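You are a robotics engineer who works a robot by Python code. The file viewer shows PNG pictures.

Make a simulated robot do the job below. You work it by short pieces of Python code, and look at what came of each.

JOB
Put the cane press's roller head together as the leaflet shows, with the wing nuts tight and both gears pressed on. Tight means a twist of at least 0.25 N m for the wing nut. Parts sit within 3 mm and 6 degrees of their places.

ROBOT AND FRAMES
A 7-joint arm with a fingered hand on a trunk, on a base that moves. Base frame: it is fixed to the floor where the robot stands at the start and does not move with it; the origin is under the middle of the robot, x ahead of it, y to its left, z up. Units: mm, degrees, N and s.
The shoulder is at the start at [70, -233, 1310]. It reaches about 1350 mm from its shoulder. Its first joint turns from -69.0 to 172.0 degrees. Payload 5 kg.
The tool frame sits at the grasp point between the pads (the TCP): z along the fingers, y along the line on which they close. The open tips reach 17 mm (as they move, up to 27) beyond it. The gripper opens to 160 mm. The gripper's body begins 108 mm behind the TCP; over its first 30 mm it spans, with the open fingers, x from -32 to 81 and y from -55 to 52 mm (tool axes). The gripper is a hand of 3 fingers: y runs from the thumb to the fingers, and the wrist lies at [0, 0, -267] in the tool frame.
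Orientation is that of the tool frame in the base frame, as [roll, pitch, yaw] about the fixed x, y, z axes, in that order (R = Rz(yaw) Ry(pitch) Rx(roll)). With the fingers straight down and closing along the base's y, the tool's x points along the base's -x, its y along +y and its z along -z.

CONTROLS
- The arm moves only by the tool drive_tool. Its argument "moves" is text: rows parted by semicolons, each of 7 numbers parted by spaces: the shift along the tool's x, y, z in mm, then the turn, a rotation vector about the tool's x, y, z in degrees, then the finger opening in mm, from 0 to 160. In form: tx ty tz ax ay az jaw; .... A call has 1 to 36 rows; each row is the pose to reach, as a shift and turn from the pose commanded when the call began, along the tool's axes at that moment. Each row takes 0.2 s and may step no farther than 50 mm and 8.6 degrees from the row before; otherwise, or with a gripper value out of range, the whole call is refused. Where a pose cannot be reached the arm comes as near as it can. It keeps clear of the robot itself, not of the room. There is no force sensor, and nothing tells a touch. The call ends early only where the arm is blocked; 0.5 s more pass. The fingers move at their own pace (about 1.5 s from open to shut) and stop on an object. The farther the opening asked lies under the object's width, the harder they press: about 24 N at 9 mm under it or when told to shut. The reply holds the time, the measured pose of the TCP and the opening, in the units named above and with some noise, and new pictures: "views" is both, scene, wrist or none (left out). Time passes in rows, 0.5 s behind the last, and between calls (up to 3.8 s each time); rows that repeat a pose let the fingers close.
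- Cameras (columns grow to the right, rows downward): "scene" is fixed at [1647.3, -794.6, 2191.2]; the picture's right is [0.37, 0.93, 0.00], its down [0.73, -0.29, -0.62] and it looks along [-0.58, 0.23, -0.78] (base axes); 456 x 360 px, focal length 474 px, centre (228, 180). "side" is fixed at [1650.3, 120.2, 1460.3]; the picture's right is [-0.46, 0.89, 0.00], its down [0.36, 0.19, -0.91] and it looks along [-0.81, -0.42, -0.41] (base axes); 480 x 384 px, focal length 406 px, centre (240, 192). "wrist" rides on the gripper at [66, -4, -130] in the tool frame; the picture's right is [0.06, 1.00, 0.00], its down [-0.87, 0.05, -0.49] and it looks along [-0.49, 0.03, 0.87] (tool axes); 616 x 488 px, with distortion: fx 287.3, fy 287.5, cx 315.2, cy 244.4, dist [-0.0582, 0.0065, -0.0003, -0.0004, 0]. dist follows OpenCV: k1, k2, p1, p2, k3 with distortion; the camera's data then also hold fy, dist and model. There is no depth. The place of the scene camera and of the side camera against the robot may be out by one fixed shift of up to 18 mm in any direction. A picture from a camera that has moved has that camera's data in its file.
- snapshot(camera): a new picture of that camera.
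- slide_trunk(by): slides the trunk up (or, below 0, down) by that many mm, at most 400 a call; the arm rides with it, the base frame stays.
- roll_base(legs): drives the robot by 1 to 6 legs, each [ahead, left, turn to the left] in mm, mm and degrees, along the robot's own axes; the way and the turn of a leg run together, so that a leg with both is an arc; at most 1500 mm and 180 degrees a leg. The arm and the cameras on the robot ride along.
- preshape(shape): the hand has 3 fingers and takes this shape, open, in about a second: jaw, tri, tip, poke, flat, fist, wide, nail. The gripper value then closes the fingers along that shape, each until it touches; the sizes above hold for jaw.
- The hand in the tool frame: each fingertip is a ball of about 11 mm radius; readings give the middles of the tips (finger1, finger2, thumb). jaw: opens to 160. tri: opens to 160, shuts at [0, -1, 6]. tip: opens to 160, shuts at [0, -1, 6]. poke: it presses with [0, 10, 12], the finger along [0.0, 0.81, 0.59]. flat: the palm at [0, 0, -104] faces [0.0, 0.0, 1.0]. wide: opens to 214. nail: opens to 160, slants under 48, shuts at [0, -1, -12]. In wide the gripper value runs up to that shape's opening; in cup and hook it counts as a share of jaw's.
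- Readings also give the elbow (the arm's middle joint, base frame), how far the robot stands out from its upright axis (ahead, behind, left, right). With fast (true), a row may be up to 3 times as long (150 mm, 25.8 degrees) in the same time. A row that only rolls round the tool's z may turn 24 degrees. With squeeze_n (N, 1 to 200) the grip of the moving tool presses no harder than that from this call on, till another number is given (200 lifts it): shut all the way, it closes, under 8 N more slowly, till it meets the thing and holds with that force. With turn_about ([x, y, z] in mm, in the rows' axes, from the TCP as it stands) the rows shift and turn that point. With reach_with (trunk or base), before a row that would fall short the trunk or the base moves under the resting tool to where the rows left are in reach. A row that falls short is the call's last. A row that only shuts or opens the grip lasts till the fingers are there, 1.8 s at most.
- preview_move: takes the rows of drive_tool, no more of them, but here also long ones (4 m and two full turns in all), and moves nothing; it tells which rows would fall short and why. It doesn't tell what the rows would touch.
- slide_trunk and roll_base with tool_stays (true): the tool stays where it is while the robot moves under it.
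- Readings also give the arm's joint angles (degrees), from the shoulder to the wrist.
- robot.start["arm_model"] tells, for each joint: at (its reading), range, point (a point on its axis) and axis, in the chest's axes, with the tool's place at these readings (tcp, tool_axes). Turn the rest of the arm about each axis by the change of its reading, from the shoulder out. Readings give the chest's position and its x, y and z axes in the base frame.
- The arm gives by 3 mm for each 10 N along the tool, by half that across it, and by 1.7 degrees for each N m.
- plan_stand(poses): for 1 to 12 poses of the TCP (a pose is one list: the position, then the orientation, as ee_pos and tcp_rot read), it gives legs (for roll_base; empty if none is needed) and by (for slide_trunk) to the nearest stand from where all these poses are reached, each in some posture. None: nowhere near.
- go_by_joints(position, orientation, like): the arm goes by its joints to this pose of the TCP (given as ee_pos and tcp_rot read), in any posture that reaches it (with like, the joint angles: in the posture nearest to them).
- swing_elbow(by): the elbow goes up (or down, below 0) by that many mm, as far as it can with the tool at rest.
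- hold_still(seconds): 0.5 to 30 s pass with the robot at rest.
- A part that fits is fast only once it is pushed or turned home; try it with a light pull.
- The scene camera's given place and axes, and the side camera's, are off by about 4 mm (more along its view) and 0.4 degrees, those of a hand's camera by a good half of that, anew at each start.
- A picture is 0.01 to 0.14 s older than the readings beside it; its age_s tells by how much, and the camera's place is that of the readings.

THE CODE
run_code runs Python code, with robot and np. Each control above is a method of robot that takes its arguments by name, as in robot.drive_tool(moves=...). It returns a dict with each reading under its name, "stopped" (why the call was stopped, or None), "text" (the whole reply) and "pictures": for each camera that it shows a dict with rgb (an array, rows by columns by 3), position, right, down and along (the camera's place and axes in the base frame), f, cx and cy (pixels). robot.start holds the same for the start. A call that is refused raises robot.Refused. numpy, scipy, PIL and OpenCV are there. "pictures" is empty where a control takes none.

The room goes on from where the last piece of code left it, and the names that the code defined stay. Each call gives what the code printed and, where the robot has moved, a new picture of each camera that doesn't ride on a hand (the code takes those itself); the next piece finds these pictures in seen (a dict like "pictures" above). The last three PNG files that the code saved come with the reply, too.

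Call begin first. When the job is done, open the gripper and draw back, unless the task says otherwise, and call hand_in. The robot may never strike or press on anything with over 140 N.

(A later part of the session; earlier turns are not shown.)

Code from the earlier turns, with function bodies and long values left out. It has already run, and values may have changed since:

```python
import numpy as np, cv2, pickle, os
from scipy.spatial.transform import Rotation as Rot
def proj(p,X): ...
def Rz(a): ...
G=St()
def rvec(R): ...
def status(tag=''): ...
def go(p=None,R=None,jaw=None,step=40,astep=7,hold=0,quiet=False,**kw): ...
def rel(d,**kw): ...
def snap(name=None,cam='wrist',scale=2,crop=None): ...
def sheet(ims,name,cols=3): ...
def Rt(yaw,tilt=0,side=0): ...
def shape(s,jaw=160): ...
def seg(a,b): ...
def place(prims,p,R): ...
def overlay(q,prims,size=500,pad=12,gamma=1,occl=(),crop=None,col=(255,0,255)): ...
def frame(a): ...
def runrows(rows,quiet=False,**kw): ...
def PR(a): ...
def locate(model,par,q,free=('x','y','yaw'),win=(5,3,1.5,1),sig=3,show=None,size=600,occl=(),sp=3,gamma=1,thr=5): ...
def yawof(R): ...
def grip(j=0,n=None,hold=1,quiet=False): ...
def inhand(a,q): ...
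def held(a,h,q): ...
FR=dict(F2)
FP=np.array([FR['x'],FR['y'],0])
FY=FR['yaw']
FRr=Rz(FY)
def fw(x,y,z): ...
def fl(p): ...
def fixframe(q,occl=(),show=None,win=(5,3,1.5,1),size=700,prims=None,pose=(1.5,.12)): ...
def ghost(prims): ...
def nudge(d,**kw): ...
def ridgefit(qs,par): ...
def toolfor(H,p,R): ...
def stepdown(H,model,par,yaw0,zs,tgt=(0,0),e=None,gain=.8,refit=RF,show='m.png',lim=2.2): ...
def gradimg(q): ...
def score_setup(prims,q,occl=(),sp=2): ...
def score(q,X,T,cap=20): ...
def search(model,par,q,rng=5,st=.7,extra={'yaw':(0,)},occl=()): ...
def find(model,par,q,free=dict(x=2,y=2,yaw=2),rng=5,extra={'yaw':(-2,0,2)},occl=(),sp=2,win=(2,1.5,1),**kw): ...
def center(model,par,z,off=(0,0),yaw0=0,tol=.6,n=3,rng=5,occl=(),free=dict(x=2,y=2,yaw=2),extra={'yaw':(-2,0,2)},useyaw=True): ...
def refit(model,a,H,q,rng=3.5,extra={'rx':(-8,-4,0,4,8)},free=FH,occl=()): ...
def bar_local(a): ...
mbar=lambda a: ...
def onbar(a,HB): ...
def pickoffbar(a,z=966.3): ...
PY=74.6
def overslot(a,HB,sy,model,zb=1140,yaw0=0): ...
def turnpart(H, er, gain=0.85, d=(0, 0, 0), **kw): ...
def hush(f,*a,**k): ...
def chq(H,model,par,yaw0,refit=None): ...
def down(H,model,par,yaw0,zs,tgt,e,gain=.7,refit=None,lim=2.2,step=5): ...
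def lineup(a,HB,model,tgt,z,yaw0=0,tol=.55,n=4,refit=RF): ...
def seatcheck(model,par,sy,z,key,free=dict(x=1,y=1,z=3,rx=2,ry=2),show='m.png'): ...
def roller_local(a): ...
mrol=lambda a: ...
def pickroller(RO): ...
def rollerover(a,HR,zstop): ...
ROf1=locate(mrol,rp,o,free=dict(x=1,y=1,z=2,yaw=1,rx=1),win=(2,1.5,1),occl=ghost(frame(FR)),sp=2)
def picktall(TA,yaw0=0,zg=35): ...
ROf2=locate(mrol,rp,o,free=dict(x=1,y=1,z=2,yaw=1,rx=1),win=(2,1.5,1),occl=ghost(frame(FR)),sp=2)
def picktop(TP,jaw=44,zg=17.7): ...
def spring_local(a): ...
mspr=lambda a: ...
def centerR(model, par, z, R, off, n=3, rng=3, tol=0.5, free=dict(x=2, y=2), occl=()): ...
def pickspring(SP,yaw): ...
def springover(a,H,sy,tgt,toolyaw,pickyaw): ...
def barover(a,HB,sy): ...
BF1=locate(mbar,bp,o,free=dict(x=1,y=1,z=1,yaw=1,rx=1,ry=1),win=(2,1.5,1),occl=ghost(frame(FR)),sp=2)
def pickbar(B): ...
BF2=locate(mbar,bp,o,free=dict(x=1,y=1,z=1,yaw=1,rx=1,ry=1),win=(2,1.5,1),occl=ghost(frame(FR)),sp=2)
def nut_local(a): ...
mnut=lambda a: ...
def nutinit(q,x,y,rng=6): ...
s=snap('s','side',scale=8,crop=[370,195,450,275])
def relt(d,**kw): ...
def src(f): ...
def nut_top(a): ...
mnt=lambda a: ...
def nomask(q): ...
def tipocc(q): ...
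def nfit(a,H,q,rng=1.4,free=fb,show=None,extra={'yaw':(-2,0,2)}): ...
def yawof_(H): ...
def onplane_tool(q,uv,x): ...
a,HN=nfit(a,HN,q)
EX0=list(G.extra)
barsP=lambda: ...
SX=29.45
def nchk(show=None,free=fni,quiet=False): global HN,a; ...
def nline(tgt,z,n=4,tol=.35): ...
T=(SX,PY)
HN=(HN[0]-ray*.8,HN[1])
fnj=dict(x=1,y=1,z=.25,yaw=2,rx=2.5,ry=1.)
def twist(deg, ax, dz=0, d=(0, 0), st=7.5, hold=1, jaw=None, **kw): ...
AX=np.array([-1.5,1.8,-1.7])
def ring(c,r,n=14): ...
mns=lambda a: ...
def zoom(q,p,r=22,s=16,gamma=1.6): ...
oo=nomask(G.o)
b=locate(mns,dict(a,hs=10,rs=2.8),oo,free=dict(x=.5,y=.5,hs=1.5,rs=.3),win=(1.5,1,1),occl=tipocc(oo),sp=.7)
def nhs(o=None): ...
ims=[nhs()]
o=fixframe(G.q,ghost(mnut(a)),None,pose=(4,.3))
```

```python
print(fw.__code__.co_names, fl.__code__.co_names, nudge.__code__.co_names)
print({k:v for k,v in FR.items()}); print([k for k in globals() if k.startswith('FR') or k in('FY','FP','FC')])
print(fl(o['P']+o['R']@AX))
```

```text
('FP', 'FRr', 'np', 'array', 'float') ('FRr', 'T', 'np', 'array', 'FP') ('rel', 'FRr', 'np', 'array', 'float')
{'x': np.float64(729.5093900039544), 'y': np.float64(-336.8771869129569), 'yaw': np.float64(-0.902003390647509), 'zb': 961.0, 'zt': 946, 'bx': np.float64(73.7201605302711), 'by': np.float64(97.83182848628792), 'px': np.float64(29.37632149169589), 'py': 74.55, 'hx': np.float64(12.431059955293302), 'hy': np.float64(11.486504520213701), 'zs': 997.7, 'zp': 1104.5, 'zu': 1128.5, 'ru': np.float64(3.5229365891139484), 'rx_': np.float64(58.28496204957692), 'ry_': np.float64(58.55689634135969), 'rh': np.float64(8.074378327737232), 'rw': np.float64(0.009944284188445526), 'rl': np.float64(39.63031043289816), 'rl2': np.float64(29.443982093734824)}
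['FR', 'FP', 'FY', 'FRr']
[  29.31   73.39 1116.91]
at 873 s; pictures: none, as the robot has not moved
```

```python
def moveframe(dx,dy,dyaw):
    global FP,FY,FRr,EX0
    R=Rz(dyaw); c=np.array([FR['x'],FR['y'],0.]); t=c+[dx,dy,0]-R@c
    FR['x']+=dx; FR['y']+=dy; FR['yaw']+=dyaw; FP=R@FP+t; FY=FY+dyaw; FRr=R@FRr
    EX0=place(EX0,t,R); G.extra=place(G.extra,t,R)
    for B in (BF1,BF2,ROf1,ROf2,*G.nuts):
        p=R@np.array([B['x'],B['y'],0])+t; B['x'],B['y']=p[:2]; B['yaw']+=dyaw
G.nuts=[]
def framefollow(q,occl=(),gain=1.,thr=(.0,.0)):
    o=hush(fixframe,q,occl,None,pose=(4,.35))
    dR=q['R']@o['R'].T; c=np.array([FR['x'],FR['y'],1090.]); d=dR@(c-o['P'])+q['P']-c; dy=rvec(dR)[2]
    if np.linalg.norm(d[:2])>thr[0] or abs(dy)>thr[1]:
        moveframe(gain*d[0],gain*d[1],gain*dy); print(f"  frame moved by {np.round(d[:2],1)} {dy:.2f} -> {FR['x']:.1f} {FR['y']:.1f} {FY:.2f}")
print(FP,FY)
framefollow(G.q,ghost(mnut(a)))
def nst(T,free=dict(z=3,yaw=4,hs=2)):
    # the nut is on the stud T: fit its height and turn only
    global a,HN
    q=snap(); framefollow(q,ghost(mnut(held(a,HN,q))),thr=(2.5,.3)); o=nomask(hush(fixframe,q,ghost(mnut(held(a,HN,q))))); G.o=o; G.q=q; oc=tipocc(o)
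    b=held(a,HN,o); p=fw(T[0],T[1],1128.7-G.hs); b.update(x=p[0],y=p[1],z=p[2],rx=0,ry=0)
    b=hush(find,mnt,b,o,free=dict(x=1,y=1,yaw=3),rng=1.4,extra={'yaw':(-6,-3,0,3,6)},occl=oc,sp=1)
    b=hush(locate,mns,dict(b,hs=G.hs,rs=2.95),o,free=dict(x=.5,y=.5,hs=2),win=(1.5,1,1),occl=oc,sp=.7); G.hs=b['hs']
    a=b; HN=inhand(a,o); e=fl(PR(a)[0]); G.lag=(yawof_(HN)+90)%180-90; G.dyaw=(yawof(q['R'])-yawof(G.cR)+180)%360-180
    G.off=fl(o['P']+o['R']@AX)[:2]-np.array(T)
    print(f"  nut {np.round(e,1)} hs {G.hs:.2f} yaw {a['yaw']:.1f} | hand {np.round(HN[0],1)} lag {G.lag:.1f} op {q['op']} | axis off {np.round(G.off,1)} err {np.round(q['P']-G.cp,1)} dyaw {G.dyaw:.2f} tool {yawof(q['R']):.1f} j7 {G.L['joint angles'][6]}")
    return zoom(o,PR(a)[0]+[0,0,11],r=50,s=4,gamma=1.1)
AX=np.array([-2.2,2.5,-3.5])
ims=[nst(T)]
for k in range(4):
    d=FRr[:2,:2]@(-.5*G.off)
    twist(-35,AX,d=d); ims.append(nst(T))
sheet(ims,'m.png',3)
```

```text
[ 729.51 -336.88    0.  ] -0.902003390647509
  frame moved by [-1.3  1.8] -0.76 -> 728.2 -335.1 -1.66
  nut [  30.5   74.  1119. ] hs 9.74 yaw 166.8 | hand [-2.6  2.6 -3.7] lag 6.7 op 5.0 | axis off [ 0.7 -0.7] err [ 1.2 -0.5 -0.2] dyaw -0.06 tool -19.9 j7 22.3
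  frame moved by [ 0.6 -1.1] 0.50 -> 728.9 -336.2 -1.16
  nut [  30.3   73.6 1119. ] hs 9.92 yaw 131.7 | hand [-3.1  2.5 -3.1] lag 6.7 op 4.9 | axis off [ 0.3 -0.3] err [ 1.1 -1.2  0.6] dyaw -0.09 tool -54.9 j7 57.7
  frame moved by [-1.4  0.1] -0.81 -> 727.4 -336.1 -1.97
  nut [  29.7   73.6 1118.8] hs 10.09 yaw 96.1 | hand [-2.8  2.4 -3.5] lag 5.8 op 5.0 | axis off [ 0.4 -0.4] err [ 1.2 -1.5  0.2] dyaw 0.07 tool -89.8 j7 91.3
  nut [  29.    73.5 1118.6] hs 10.35 yaw 60.6 | hand [-2.5  2.9 -3.5] lag 5.4 op 4.8 | axis off [-0.5 -0.6] err [ 1.1 -1.3  0.6] dyaw -0.07 tool -124.9 j7 126.2
  nut [  29.3   74.1 1118.4] hs 10.59 yaw 25.9 | hand [-2.9  2.8 -3.4] lag 6.0 op 5.2 | axis off [0.4 0. ] err [ 0.9 -0.5 -0.5] dyaw -0.12 tool -160.0 j7 160.2
at 878 s; pictures: scene, side, m.png
```

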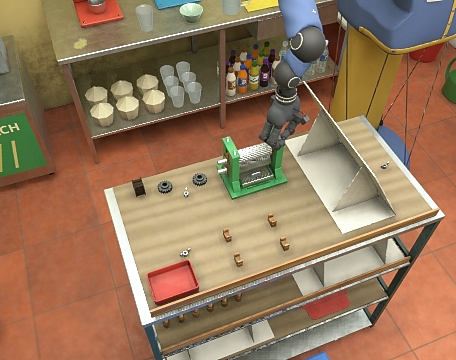

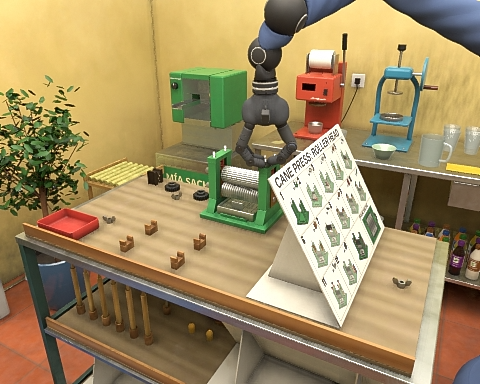

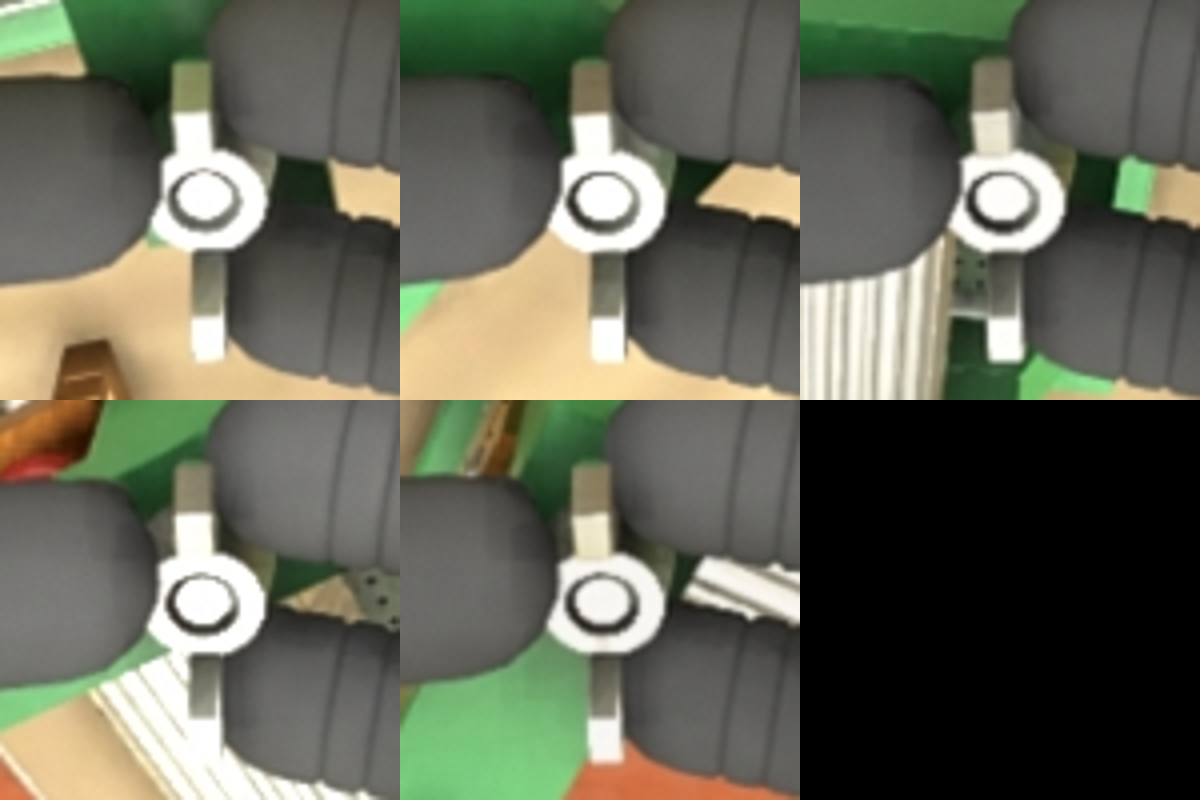

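```python
grip(26,quiet=True)
rel([0,0,35],step=12,quiet=True)
A1=dict(a); shape('jaw'); grip(26,quiet=True)
def j7of(yaw): return G.L['joint angles'][6]-(yaw-G.yaw)
def unwrap_yaw(): 
    y=yawof(G.cR); j=G.L['joint angles'][6]; return y+360*round((G.j0-j-y)/360)
G.j0=4
def turnto(yaw,p,**kw):
    y0=unwrap_yaw(); n=max(1,int(np.ceil(abs(yaw-y0)/8))); p0=G.cp.copy(); R0=G.cR.copy(); T0=Rz(-y0)@R0; rows=[]
    tv=rvec(Rt(0)@T0.T)
    for i in range(1,n+1):
        rows.append((p0+(np.array(p)-p0)*i/n,Rz(y0+(yaw-y0)*i/n)@Rot.from_rotvec(tv*i/n,degrees=True).as_matrix()@T0,G.jaw))
    runrows(rows+[rows[-1]],True,**kw)
AXJ=np.array([0,2.6,0])
yw=A1['yaw']; c=fw(T[0],T[1],1160)
turnto(yw,c-Rt(yw)@AXJ); status()
im=nst(T); overlay(G.o,frame(FR)+G.extra+mns(a),1000,crop=[120,60,440,340]).save('m.png')
```

```text
t 891.1 p [ 760.9 -265.9 1159.5] rpy [ 179.8   -0.1 -154.1] op 24.4 | err [ 0.34 -1.02 -0.5 ] rot [ 0.14  0.18 -0.03] | j [ -9 137 -33  93 -42  44 -13] 
  frame moved by [-0.2  1. ] 0.78 -> 727.3 -335.1 -1.19
  nut [  30.3   74.6 1118.1] hs 10.88 yaw -154.5 | hand [-0.1  4.8 41.2] lag -0.3 op 24.4 | axis off [ 3.9 -1.3] err [ 0.7 -0.8 -0.5] dyaw -0.04 tool 25.9 j7 -13.3
at 891 s; pictures: scene, side, m.png
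```

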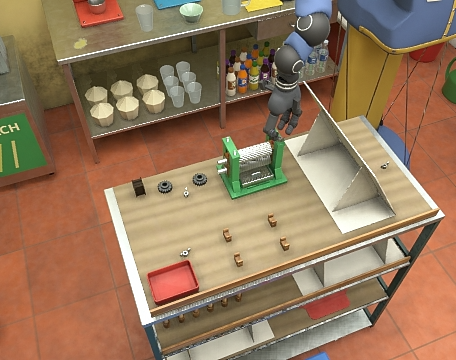

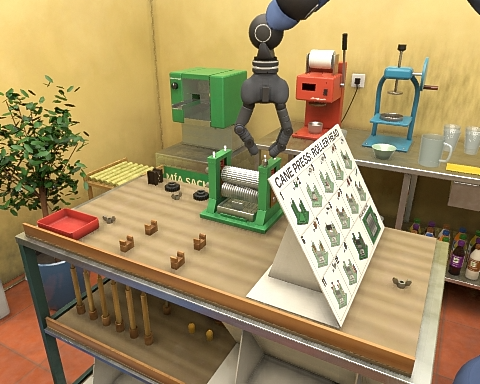

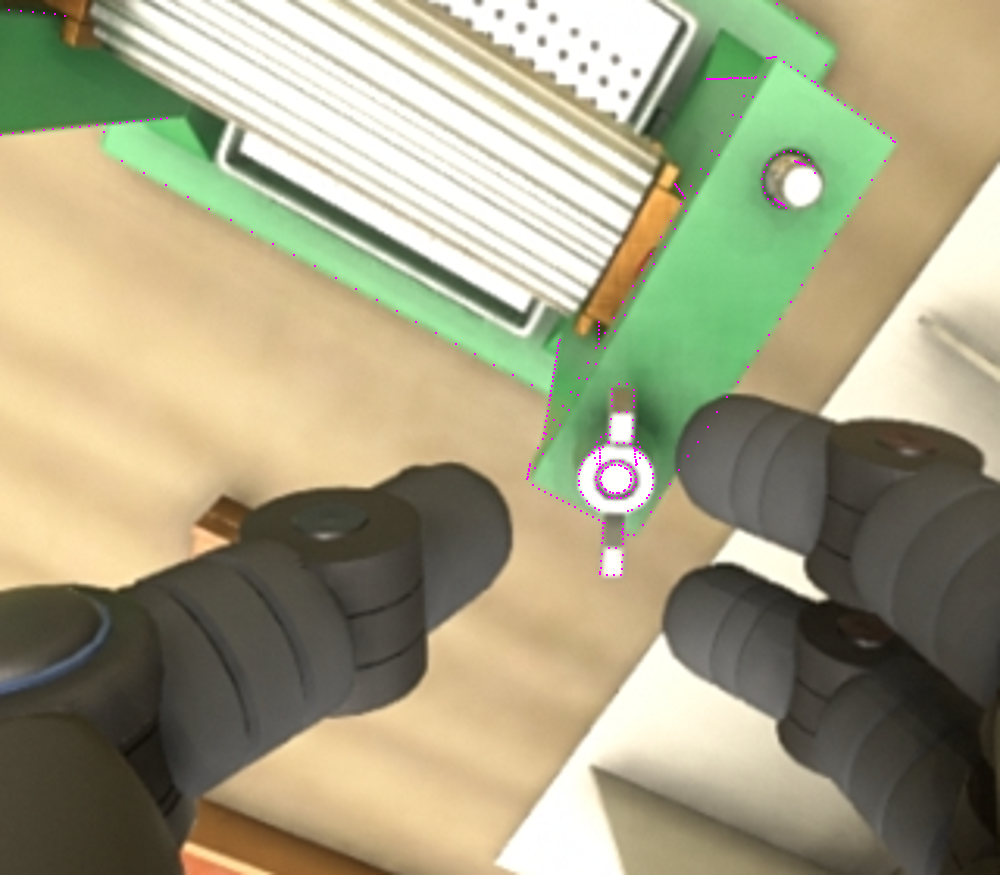

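```python
def ncentre(T,z,ax,n=3,tol=.45,lagt=0):
    global AX
    AX=np.array(ax,float)
    for i in range(n+1):
        im=nst(T); o=G.o; nb=PR(a)[0]
        d=np.r_[(nb-(o['P']+o['R']@np.r_[AX[:2],HN[0][2]]))[:2],z-o['P'][2]]
        if (np.abs(d[:2]).max()<tol and abs(d[2])<.7 and abs(G.lag-lagt)<1.5) or i==n: break
        go(G.cp+d*[.8,.8,.9],Rz((G.lag-lagt)*(abs(G.lag-lagt)>1))@G.cR,step=8,hold=1,quiet=True)
    return im
im0=ncentre(T,1134.0,[0,2.6,16],n=4)
grip(0,8,hold=2); ims=[im0,nst(T)]
sheet(ims,'m.png',3)
```

```text
nut [  30.4   74.6 1117.8] hs 10.90 yaw -154.4 | hand [-0.3  4.8 41.5] lag -0.3 op 24.4 | axis off [ 1.8 -2.2] err [ 0.7 -0.8 -0.5] dyaw -0.04 tool 25.9 j7 -13.3
  nut [  30.7   74.9 1117.8] hs 10.20 yaw -153.6 | hand [-0.7  3.3 18.7] lag 0.6 op 24.4 | axis off [ 1.  -0.7] err [ 1.9 -1.4 -1. ] dyaw -0.09 tool 25.8 j7 -12.5
  nut [  30.4   74.7 1118.5] hs 10.22 yaw -153.9 | hand [-0.2  2.4 15.9] lag 0.3 op 24.4 | axis off [0.7 0.2] err [ 0.9 -0.1 -0.3] dyaw -0.13 tool 25.8 j7 -12.5
grip t 894.2 p [ 760.6 -262.8 1135.1] rpy [ 179.8   -0.1 -154.2] op 4.7 | err [ 0.35 -0.35  0.09] rot [ 0.14  0.18 -0.13] | j [ -9 136 -33  94 -42  42 -12] 
   tips [[15.3, 11.7, 7.0], [-15.2, 13.5, 6.8], [-0.2, -15.4, 5.3]]
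  nut [  30.5   74.8 1118.5] hs 10.25 yaw -153.7 | hand [-0.2  2.5 15.4] lag 0.5 op 4.7 | axis off [0.8 0.1] err [ 1.  -0.1 -0.5] dyaw -0.13 tool 25.8 j7 -12.5
at 894 s; pictures: scene, side, m.png
```

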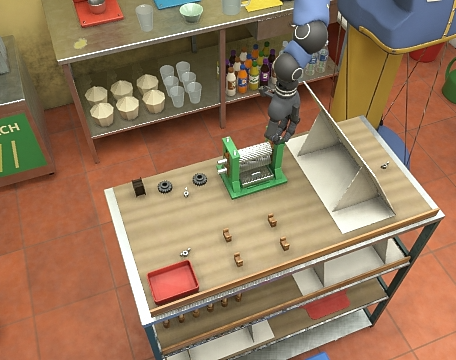

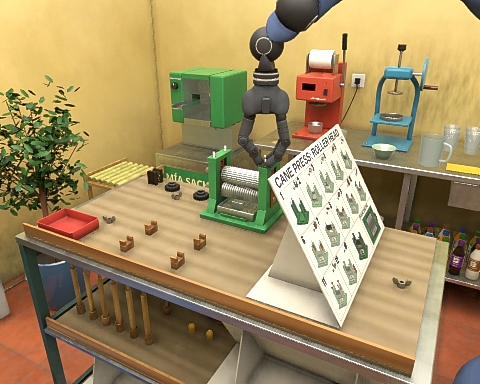

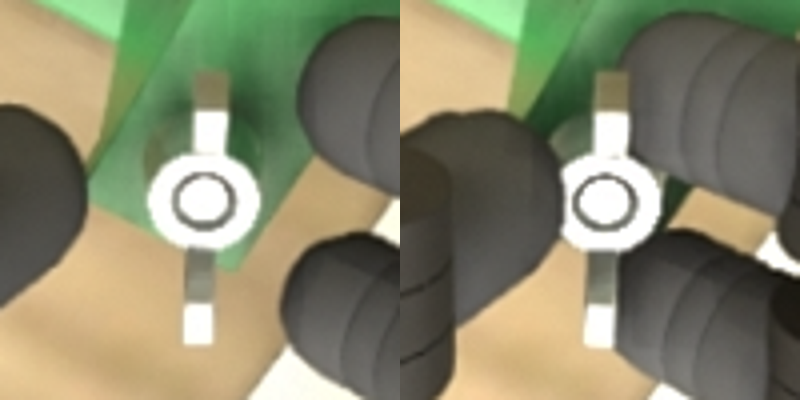

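```python
def stroke(T,total,step=30,dzt=-.8,lagmax=9,dymax=.45,zmin=1133.3):
    ims=[]; n=int(np.ceil(total/step))
    for k in range(n):
        d=FRr[:2,:2]@(-.4*(G.off-(fl(PR(a)[0])[:2]-np.array(T))*.6)); dz=max(dzt/n,min(0,zmin-G.o['P'][2]))
        twist(-total/n,AX,d=d,dz=dz); ims.append(nst(T))
        if G.lag>lagmax or G.dyaw>dymax: print('resists'); break
    return ims
ims=stroke(T,180); print(G.L['fingertips']); sheet(ims,'m.png',3)
```

```text
frame moved by [0.5 0. ] -0.46 -> 727.8 -335.1 -1.64
  nut [  30.9   74.4 1118.5] hs 10.03 yaw 180.0 | hand [-0.5  2.4 15.3] lag 4.1 op 5.0 | axis off [ 1. -0.] err [ 1.4 -1.4  0.2] dyaw -0.04 tool -4.1 j7 13.3
  nut [  30.    73.9 1118.7] hs 10.36 yaw 150.2 | hand [-0.2  2.2 14.9] lag 4.3 op 4.8 | axis off [ 0.6 -0.2] err [ 1.9 -1.7 -0.8] dyaw 0.02 tool -34.0 j7 40.4
  nut [  30.1   73.7 1118.3] hs 10.23 yaw 120.3 | hand [-0.7  2.4 15.6] lag 4.5 op 4.8 | axis off [ 0.6 -0.2] err [ 1.3 -1.7 -0.3] dyaw -0.02 tool -64.1 j7 67.5
  nut [  30.3   73.8 1118.5] hs 10.63 yaw 89.9 | hand [-0.5  3.  15.3] lag 3.9 op 5.1 | axis off [ 0.4 -0.2] err [ 0.8 -2.7 -0.8] dyaw -0.01 tool -94.1 j7 95.4
  nut [  29.3   73.8 1118.1] hs 10.85 yaw 59.8 | hand [-0.4  3.1 15.2] lag 3.8 op 5.2 | axis off [-0.4 -0.2] err [ 1.2 -1.7 -0.1] dyaw -0.00 tool -124.1 j7 124.9
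  frame moved by [-0.6  0.2] -0.59 -> 727.2 -335.0 -2.23
  nut [  29.8   74.1 1117.9] hs 11.92 yaw 30.5 | hand [ 0.2  3.2 15.5] lag 4.7 op 5.1 | axis off [-0.1 -0.1] err [ 0.6 -1.1 -0.5] dyaw -0.19 tool -154.3 j7 154.9
[[14.9, 11.6, 6.2], [-15.0, 14.7, 6.1], [0.2, -13.8, 4.6]]
at 901 s; pictures: scene, side, m.png
```

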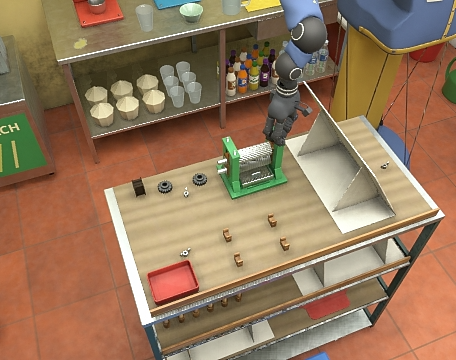

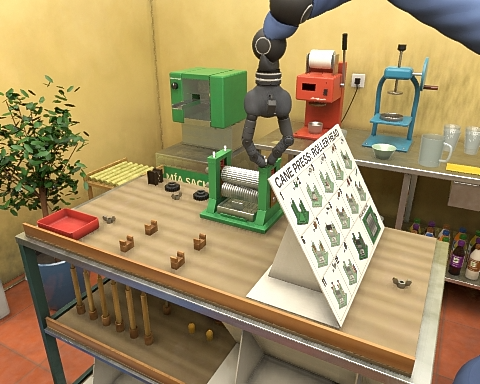

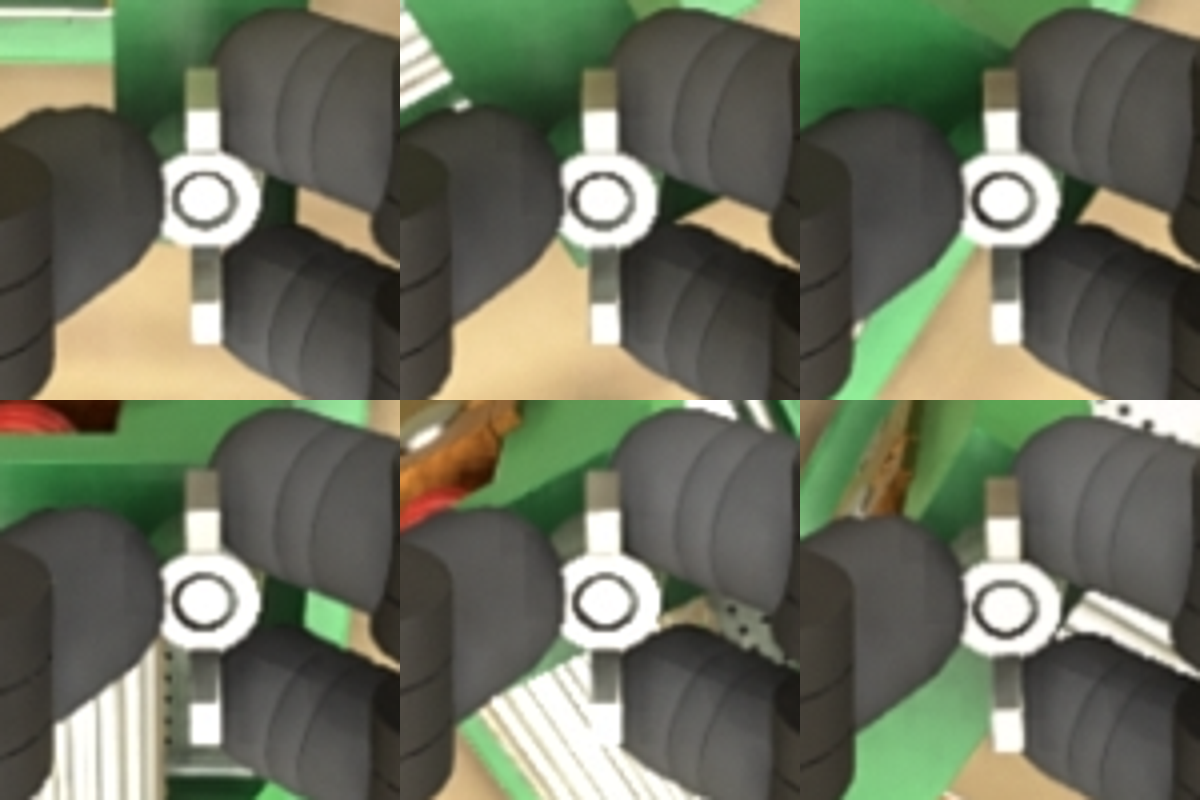

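```python
import cv2
S0=s; 
def sideshift(S0,S1=None):
    if S1 is None: S1=snap(None,'side')
    out=[]
    for nm,(u0,v0,u1,v1) in dict(L=(196,196,220,226),M=(250,215,280,236),topL=(204,146,228,168),ref=(110,225,200,275)).items():
        A=S0['rgb'][v0:v1,u0:u1].astype(np.float32); B=S1['rgb'][v0:v1,u0:u1].astype(np.float32)
        f=lambda X: (X[...,1]-X[...,0])/(X.sum(2)+1) if nm!='ref' else X.sum(2)/X.sum(2).mean()
        w=np.eye(2,3,dtype=np.float32)
        try: cc,w=cv2.findTransformECC(f(A),f(B),w,cv2.MOTION_TRANSLATION,(3,50,1e-5),None,3); out.append((nm,w[:,2].round(2).tolist(),round(cc,3)))
        except Exception as ex: out.append((nm,None))
    print(out); return S1
S1=sideshift(S0)
```

```text
[('L', [0.03999999910593033, 0.0], 0.998), ('M', [-0.029999999329447746, 0.029999999329447746], 0.999), ('topL', [-0.07000000029802322, -0.019999999552965164], 0.999), ('ref', [0.019999999552965164, -0.009999999776482582], 0.999)]
at 901 s; pictures: none, as the robot has not moved
```

```python
moveframe(729.5094-FR['x'],-336.8772-FR['y'],-0.902-FR['yaw']); print(FP,FY)
def nst(T,yawrng=(-6,-3,0,3,6)):
    # the nut is on the stud T: fit its height and turn only
    global a,HN
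    q=snap(); p=fw(T[0],T[1],1128.7-G.hs)
    b=held(a,HN,q) if q['op']<12 else dict(a); b.update(x=p[0],y=p[1],z=p[2],rx=0,ry=0)
    o=nomask(hush(fixframe,q,ghost(mnut(b)),None,pose=(2,.25))); G.o=o; G.q=q; oc=tipocc(o)
    b=hush(find,mnt,b,o,free=dict(x=1,y=1,yaw=3),rng=2.1,extra={'yaw':yawrng},occl=oc,sp=1)
    b=hush(locate,mns,dict(b,hs=G.hs,rs=2.95),o,free=dict(x=.5,y=.5,hs=1),win=(1.2,1,1),occl=oc,sp=.7); G.hs=b['hs']
    a=b; HN=inhand(a,o); e=fl(PR(a)[0]); G.lag=(yawof_(HN)+90)%180-90; G.dyaw=(yawof(q['R'])-yawof(G.cR)+180)%360-180
    G.off=fl(o['P']+o['R']@AX)[:2]-np.array(T)
    print(f"  nut {np.round(e,1)} hs {G.hs:.2f} yaw {a['yaw']:.1f} | hand {np.round(HN[0],1)} lag {G.lag:.1f} op {q['op']} | axis off {np.round(G.off,1)} err {np.round(q['P']-G.cp,1)} dyaw {G.dyaw:.2f} tool {yawof(q['R']):.1f} j7 {G.L['joint angles'][6]}")
    return zoom(o,PR(a)[0]+[0,0,11],r=50,s=4,gamma=1.1)
def regrip(T,z,n=8,ax=(0,2.7,16),j7min=-160,lift=24):
    grip(24,quiet=True); nst(T)
    rel([0,0,lift],step=12,quiet=True)
    yw=a['yaw']+180*np.floor((G.j0-j7min-a['yaw'])/180); ax=np.array(ax,float)
    nb=G.cp+G.cR@np.r_[HN[0][:2],0]
    turnto(yw,nb-Rt(yw)@np.r_[ax[:2],0])
    im0=ncentre(T,z,ax,n=4); grip(0,n,hold=2,quiet=True); return [im0,nst(T)]
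G.hs=11.
ims=regrip(T,1133.6,j7min=-30)
ims+=stroke(T,180); sheet(ims,'m.png',4)
```

```text
[ 729.51 -336.88    0.  ] -0.9020000000000001
  nut [  29.1   73.8 1117.7] hs 10.98 yaw 29.8 | hand [-0.1  3.7 15.8] lag 3.7 op 24.0 | axis off [-0.8  0.2] err [-0.2 -0.8 -0.9] dyaw -0.07 tool -154.1 j7 154.8
  nut [  30.5   74.6 1117.7] hs 10.97 yaw 30.0 | hand [ 0.4  3.1 40.8] lag -0.2 op 24.0 | axis off [ 1.6 -0.3] err [ 1.6 -0.6  1. ] dyaw 0.16 tool 29.9 j7 -17.3
  nut [  30.7   74.9 1117.7] hs 10.57 yaw 30.2 | hand [-1.3  3.  18.6] lag 0.2 op 24.0 | axis off [ 0.3 -0.7] err [ 0.8 -0.4  1. ] dyaw 0.03 tool 29.8 j7 -16.6
  nut [  30.4   74.6 1118.1] hs 10.69 yaw 30.0 | hand [ 0.   3.1 15.5] lag -0.0 op 24.0 | axis off [ 1.2 -0.3] err [ 0.6 -0.7 -0. ] dyaw 0.01 tool 29.8 j7 -16.5
  nut [  30.5   74.7 1118. ] hs 10.61 yaw 30.3 | hand [-0.   2.5 15.5] lag 0.3 op 4.8 | axis off [1.  0.2] err [ 0.7 -0.5 -0.2] dyaw -0.00 tool 29.8 j7 -16.5
  nut [  31.    75.4 1118.1] hs 10.97 yaw 4.3 | hand [-0.4  2.2 16.1] lag 3.5 op 4.7 | axis off [1.2 1.3] err [ 0.3 -0.8  0.7] dyaw -0.05 tool -0.3 j7 9.5
  nut [  29.8   74.  1117.7] hs 10.89 yaw -25.6 | hand [ 0.3  2.5 14.6] lag 3.6 op 5.2 | axis off [ 0.7 -0.6] err [ 1.5 -1.5  0.4] dyaw 0.21 tool -30.0 j7 35.8
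  nut [  30.1   73.8 1117.8] hs 11.14 yaw -55.5 | hand [-0.   2.5 15.5] lag 3.7 op 5.3 | axis off [ 0.8 -0.7] err [ 1.5 -1.7  0.4] dyaw 0.04 tool -60.2 j7 63.5
  nut [  30.2   73.7 1117.6] hs 11.29 yaw -85.6 | hand [-0.3  2.8 15.8] lag 4.3 op 5.3 | axis off [ 0.6 -0.6] err [ 0.5 -0.7  0.1] dyaw -0.12 tool -90.4 j7 91.5
  nut [  29.6   74.  1117.4] hs 11.58 yaw -115.4 | hand [-0.2  3.  15.3] lag 3.9 op 5.0 | axis off [-0.1 -0.3] err [ 0.4 -2.3  0.2] dyaw 0.13 tool -120.1 j7 121.6
  nut [  29.4   73.9 1117.1] hs 11.49 yaw -144.8 | hand [-0.3  3.1 15.6] lag 4.9 op 5.3 | axis off [ 0.  -0.2] err [ 0.9 -0.8 -0.2] dyaw -0.04 tool -150.3 j7 151.6
at 919 s; pictures: scene, side, m.png
```

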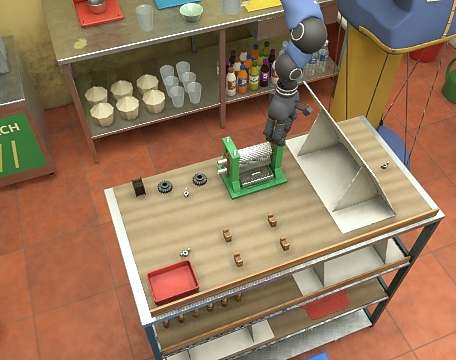

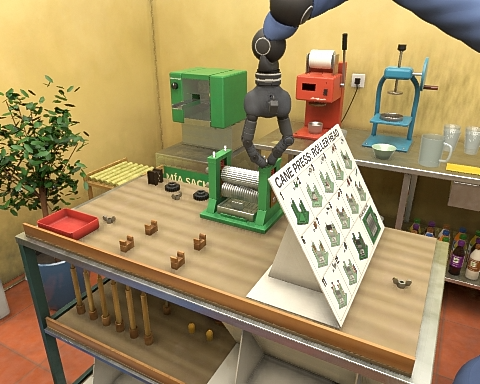

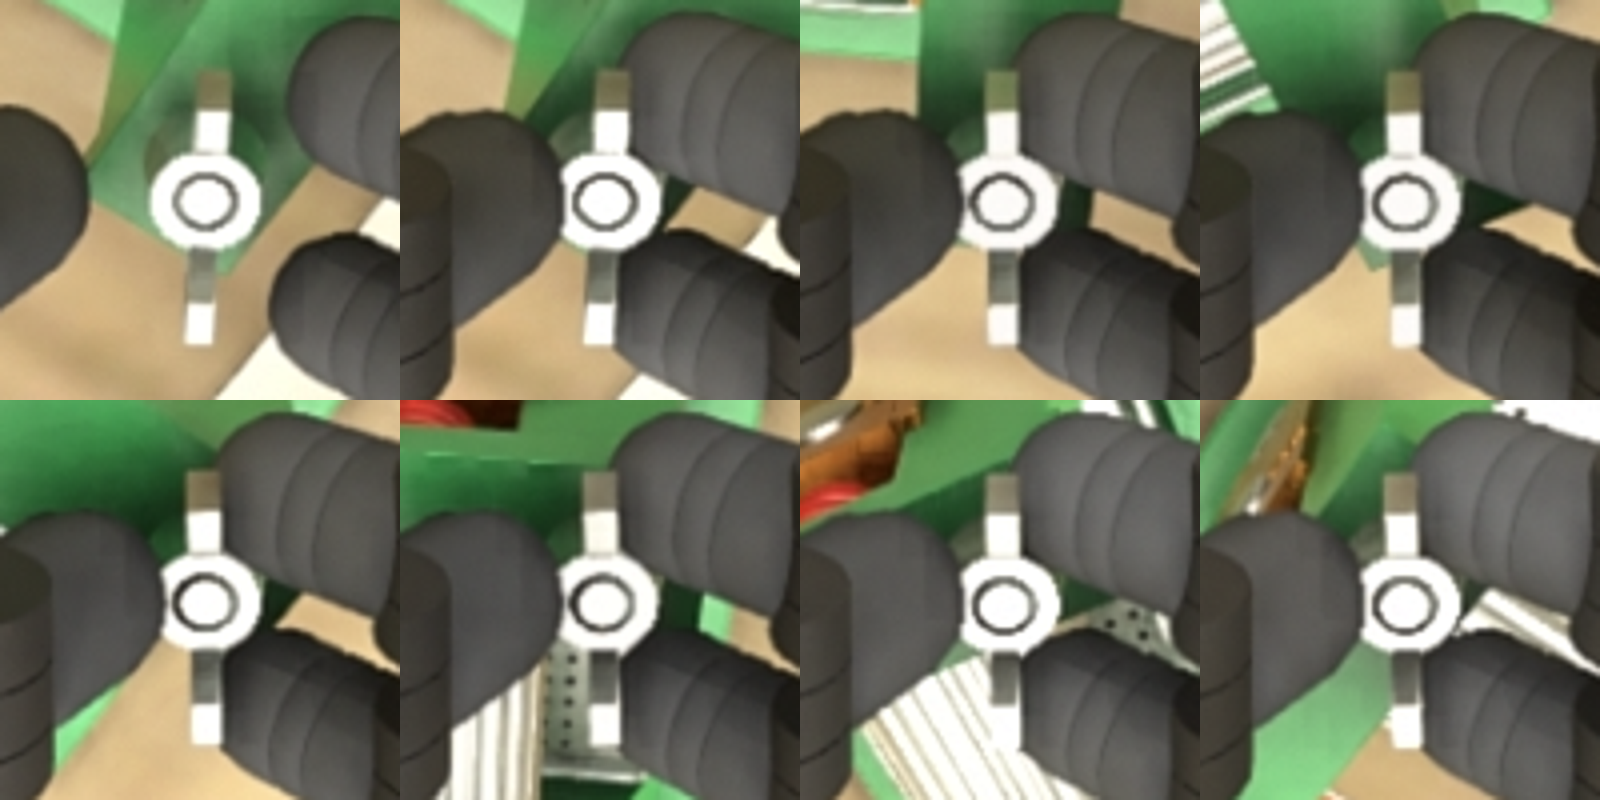

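```python
for k in range(3):
    ims=hush(regrip,T,1133.4,j7min=-35); print('regrip: hs',round(G.hs,2),'hand',HN[0].round(1),'lag',round(G.lag,1))
    ims+=stroke(T,180)
    if G.lag>9 or G.dyaw>.45: break
print(G.L['fingertips']); sheet(ims,'m.png',4)
```

```text
regrip: hs 11.33 hand [-0.1  2.5 16. ] lag -0.1
  nut [  31.8   76.9 1117.4] hs 11.27 yaw -174.5 | hand [-0.8  2.5 18.1] lag 0.7 op 6.0 | axis off [1.6 2.4] err [ 1.7 -0.  -0.4] dyaw -0.29 tool 4.2 j7 5.4
  nut [  29.7   74.1 1117.4] hs 11.62 yaw 156.5 | hand [ 0.8  2.3 14.7] lag 1.2 op 6.0 | axis off [ 1.1 -0.4] err [ 0.6 -0.7 -0.6] dyaw -0.09 tool -25.6 j7 31.7
  nut [  30.3   73.8 1117.1] hs 11.68 yaw 126.9 | hand [-0.1  2.1 16.7] lag 1.5 op 6.0 | axis off [ 1.2 -0.4] err [ 1.3 -0.9 -0.7] dyaw 0.10 tool -55.4 j7 59.1
  nut [  30.3   74.  1117. ] hs 12.18 yaw 97.5 | hand [-0.1  2.5 16.9] lag 2.1 op 6.0 | axis off [ 1.  -0.5] err [ 2.1 -1.2 -0. ] dyaw 0.05 tool -85.4 j7 86.8
  nut [  29.4   73.8 1116.5] hs 11.87 yaw 66.2 | hand [-0.1  2.9 16.7] lag 1.4 op 5.2 | axis off [-0.1 -0.6] err [ 1.3 -1.3  0.8] dyaw 0.05 tool -115.4 j7 116.6
  nut [  28.7   73.9 1116.8] hs 12.05 yaw 36.2 | hand [-0.   2.6 16.2] lag 1.7 op 4.7 | axis off [-0.7 -0.8] err [ 1.3 -1.3  0.1] dyaw -0.17 tool -145.7 j7 146.9
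regrip: hs 11.86 hand [-0.2  2.  16.6] lag 0.1
  nut [  30.6   74.2 1116.8] hs 12.05 yaw 11.2 | hand [-0.1  2.3 16.5] lag 4.2 op 4.8 | axis off [0.9 0. ] err [ 1.  -0.9 -0.4] dyaw -0.05 tool 5.8 j7 3.7
  nut [  30.1   73.9 1116.7] hs 12.19 yaw -18.8 | hand [ 0.2  2.3 16. ] lag 4.2 op 4.4 | axis off [ 1.  -0.5] err [ 2.1 -1.  -0.3] dyaw 0.19 tool -24.0 j7 29.9
  nut [  30.5   73.7 1116.5] hs 12.19 yaw -48.7 | hand [-0.6  2.6 17.6] lag 5.0 op 4.3 | axis off [ 0.8 -0.4] err [ 2.  -1.4 -0.3] dyaw 0.07 tool -54.1 j7 57.6
  nut [  30.3   73.8 1116.5] hs 12.32 yaw -78.7 | hand [-0.6  3.1 17.1] lag 5.3 op 4.3 | axis off [ 0.4 -0.2] err [ 1.4 -0.7 -0.4] dyaw -0.09 tool -84.2 j7 85.1
  nut [  29.7   74.1 1116.4] hs 12.74 yaw -107.8 | hand [ 0.2  2.7 16.3] lag 5.4 op 4.3 | axis off [ 0.2 -0.7] err [ 1.1 -1.5  0.3] dyaw -0.12 tool -114.3 j7 115.0
  nut [  29.2   73.8 1116. ] hs 12.69 yaw -137.4 | hand [ 0.2  2.4 16.9] lag 6.0 op 4.3 | axis off [-0.3 -1.1] err [ 1.1 -0.7  0.5] dyaw 0.08 tool -144.1 j7 145.2
regrip: hs 12.53 hand [-0.3  3.3 16.5] lag 0.5
  nut [  29.3   73.5 1116.2] hs 12.41 yaw -162.7 | hand [ 0.   2.9 16.7] lag 4.9 op 5.1 | axis off [-0.2 -0.9] err [-0.1 -0.5  0. ] dyaw 0.01 tool -168.4 j7 169.4
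TEXT ['out of reach, approached as far as the arm can: row 2 (row 2: joint 5, 7 at its end (1 is at the shoulder); short by 2.0 mm and 7.0 degrees)']
!! t 966.3 p [ 759.5 -260.6 1134.8] rpy [-179.6    0.2    3.5] op 5.1 | err [-0.53 -1.62  1.06] rot [ 0.43  0.15 21.88] | j [  5 113 -12  89 -83  23 174] 
Traceback (most recent call last):
  File "code138", line 3, in <module>
    ims+=stroke(T,180)
         ~~~~~~^^^^^^^
  File "code135", line 5, in stroke
    twist(-total/n,AX,d=d,dz=dz); ims.append(nst(T))
    ~~~~~^^^^^^^^^^^^^^^^^^^^^^^
  File "code127", line 6, in twist
    runrows(rows+[rows[-1]]*hold,True,**kw)
    ~~~~~~~^^^^^^^^^^^^^^^^^^^^^^^^^^^^^^^^
  File "code27", line 15, in runrows
    status('!!'); upd(r,True); raise RuntimeError('move did not finish')
                               ^^^^^^^^^^^^^^^^^^^^^^^^^^^^^^^^^^^^^^^^^
RuntimeError: move did not finish
at 966 s; pictures: scene, side
```

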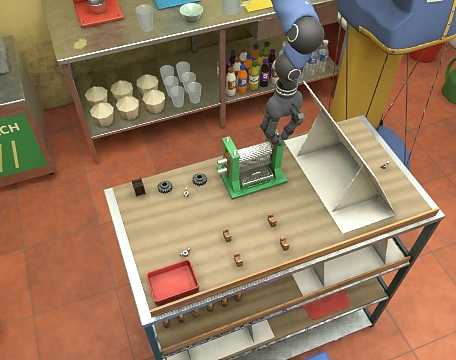

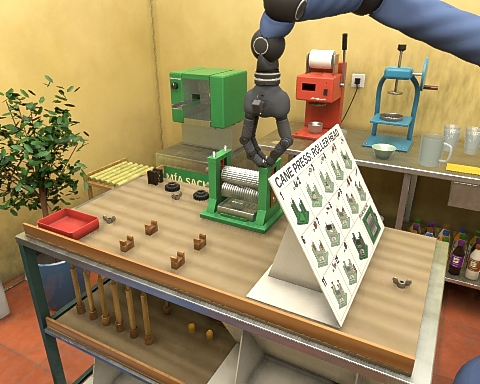

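```python
print(G.L['elbow'])
nst(T); grip(24,quiet=True); nst(T); rel([0,0,26],step=12,quiet=True); status()
yw=a['yaw']+180*np.floor((G.j0+150-a['yaw'])/180); print(yw,unwrap_yaw())
turnto(yw,G.cp); status(); print(G.L['elbow'])
```

```text
[339.5, -141.0, 1526.6]
  nut [  29.8   74.1 1116.3] hs 12.83 yaw -170.7 | hand [ 0.1  2.2 16.8] lag 5.8 op 5.1 | axis off [ 0.3 -1. ] err [-0.4  0.3 -0.7] dyaw -0.03 tool -176.5 j7 173.5
  nut [  29.4   74.1 1115.9] hs 12.66 yaw -171.2 | hand [ 0.2  2.3 17. ] lag 5.1 op 23.7 | axis off [-0.2 -0.9] err [-0.8  0.1 -1.1] dyaw 0.04 tool -176.5 j7 173.5
 t 968.7 p [ 759.5 -260.7 1161.2] rpy [-179.7    0.2    3.5] op 23.7 | err [ 0.  -0.1  0.4] rot [-0.1  -0.01  0.  ] | j [  4 116 -12  88 -82  26 173] 
8.759061751341164 -176.5
 t 974.6 p [ 758.5 -261.1 1160.6] rpy [ 180.     0.1 -171.3] op 23.7 | err [-1.  -0.5 -0.2] rot [ 0.02 -0.1  -0.06] | j [ -7 137 -32  94 -44  43   4] 
[400.1, -19.9, 1698.9]
at 975 s; pictures: scene, side
```

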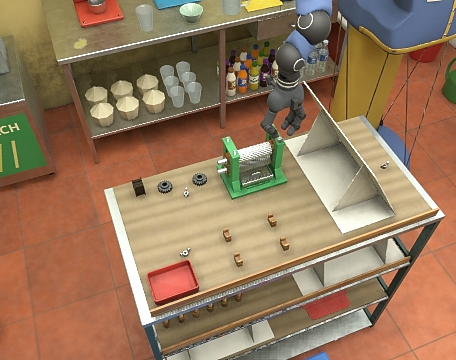

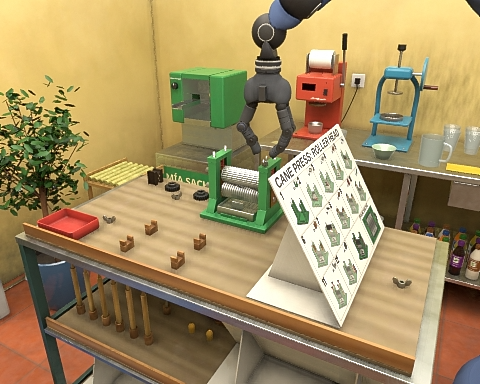

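```python
im0=ncentre(T,1133.2,[0,2.6,16.5],n=4); grip(0,12,hold=2,quiet=True); ims=[im0,nst(T)]
ims+=stroke(T,150,step=15,zmin=1133.0,dzt=-.3); print(G.L['fingertips']); sheet(ims[-8:],'m.png',4)
```

```text
nut [  30.6   74.2 1116. ] hs 12.29 yaw -171.1 | hand [ 0.7 -0.6 44.1] lag 0.0 op 23.7 | axis off [1.2 2.7] err [ 0.1 -0.6 -0.2] dyaw -0.02 tool 8.7 j7 3.6
  nut [  30.3   74.2 1116.4] hs 12.48 yaw -170.6 | hand [ 0.1  2.8 19.7] lag 0.5 op 23.7 | axis off [ 1.  -0.6] err [ 0.9 -1.4 -0.1] dyaw -0.12 tool 8.6 j7 3.9
  nut [  30.5   74.2 1116.2] hs 12.63 yaw -171.0 | hand [-0.5  2.  17.2] lag 0.2 op 23.7 | axis off [0.4 0. ] err [ 0.6 -0.9 -0.3] dyaw -0.09 tool 8.7 j7 4.0
  nut [  30.7   74.2 1116.1] hs 12.47 yaw -170.8 | hand [-0.3  2.1 17.3] lag 0.4 op 23.7 | axis off [ 0.9 -0. ] err [ 0.7 -1.   1. ] dyaw -0.11 tool 8.6 j7 4.0
  nut [  30.5   74.3 1116.2] hs 12.47 yaw -170.8 | hand [-0.   1.9 16.9] lag 0.3 op 5.4 | axis off [0.9 0.3] err [ 0.6 -0.9  0.7] dyaw -0.05 tool 8.7 j7 4.0
  nut [  30.4   74.1 1116.2] hs 12.59 yaw 176.2 | hand [ 0.4  2.1 16.6] lag 1.6 op 5.2 | axis off [ 1.3 -0. ] err [ 1.1 -0.5  0.9] dyaw -0.03 tool -6.3 j7 16.9
  nut [  30.1   73.9 1116.1] hs 12.70 yaw 161.2 | hand [ 0.3  1.9 16.7] lag 1.6 op 5.2 | axis off [ 1.2 -0.2] err [ 1.  -0.5  0.4] dyaw -0.03 tool -21.3 j7 30.1
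  nut [  30.    73.8 1116. ] hs 12.66 yaw 146.5 | hand [-0.5  2.1 17.3] lag 1.7 op 5.3 | axis off [ 0.5 -0.1] err [ 1.6 -0.3 -0.5] dyaw 0.09 tool -36.1 j7 43.7
  nut [  30.2   73.7 1116. ] hs 12.72 yaw 131.5 | hand [-0.5  2.5 17.4] lag 1.9 op 5.2 | axis off [ 0.5 -0.4] err [ 0.6 -0.2 -0.2] dyaw 0.03 tool -51.2 j7 57.0
  nut [  30.2   73.8 1116. ] hs 12.75 yaw 116.5 | hand [-0.5  2.6 17.7] lag 1.8 op 5.0 | axis off [ 0.5 -0.3] err [ 0.8 -0.9 -0.4] dyaw -0.03 tool -66.3 j7 70.5
  nut [  30.2   73.9 1116. ] hs 12.89 yaw 100.9 | hand [-0.5  2.7 17.8] lag 2.1 op 4.9 | axis off [ 0.6 -0.2] err [ 1.4 -0.4 -0.5] dyaw -0.13 tool -81.4 j7 84.7
  nut [  30.    73.7 1115.8] hs 12.67 yaw 86.8 | hand [-0.4  2.7 17.6] lag 2.4 op 4.9 | axis off [ 0.5 -0.5] err [ 1.1 -0.2  0.6] dyaw -0.02 tool -96.3 j7 98.6
  nut [  29.8   74.  1116. ] hs 12.79 yaw 71.1 | hand [ 0.1  2.8 16.7] lag 1.7 op 4.9 | axis off [ 0.1 -0.7] err [ 1.  -0.6  0.1] dyaw -0.08 tool -111.3 j7 112.6
  nut [  29.3   73.8 1115.9] hs 12.82 yaw 55.5 | hand [ 0.1  2.9 16.9] lag 1.7 op 4.7 | axis off [-0.4 -0.7] err [ 0.4 -0.7 -0. ] dyaw -0.15 tool -126.4 j7 128.0
  nut [  29.1   73.7 1115.9] hs 12.76 yaw 41.3 | hand [-0.1  2.7 17.1] lag 1.6 op 4.5 | axis off [-0.3 -0.7] err [ 0.4 -1.3  0.5] dyaw 0.17 tool -141.1 j7 142.1
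[[14.6, 11.9, 6.0], [-15.4, 12.8, 6.8], [-0.4, -13.5, 3.1]]
at 986 s; pictures: scene, side, m.png
```

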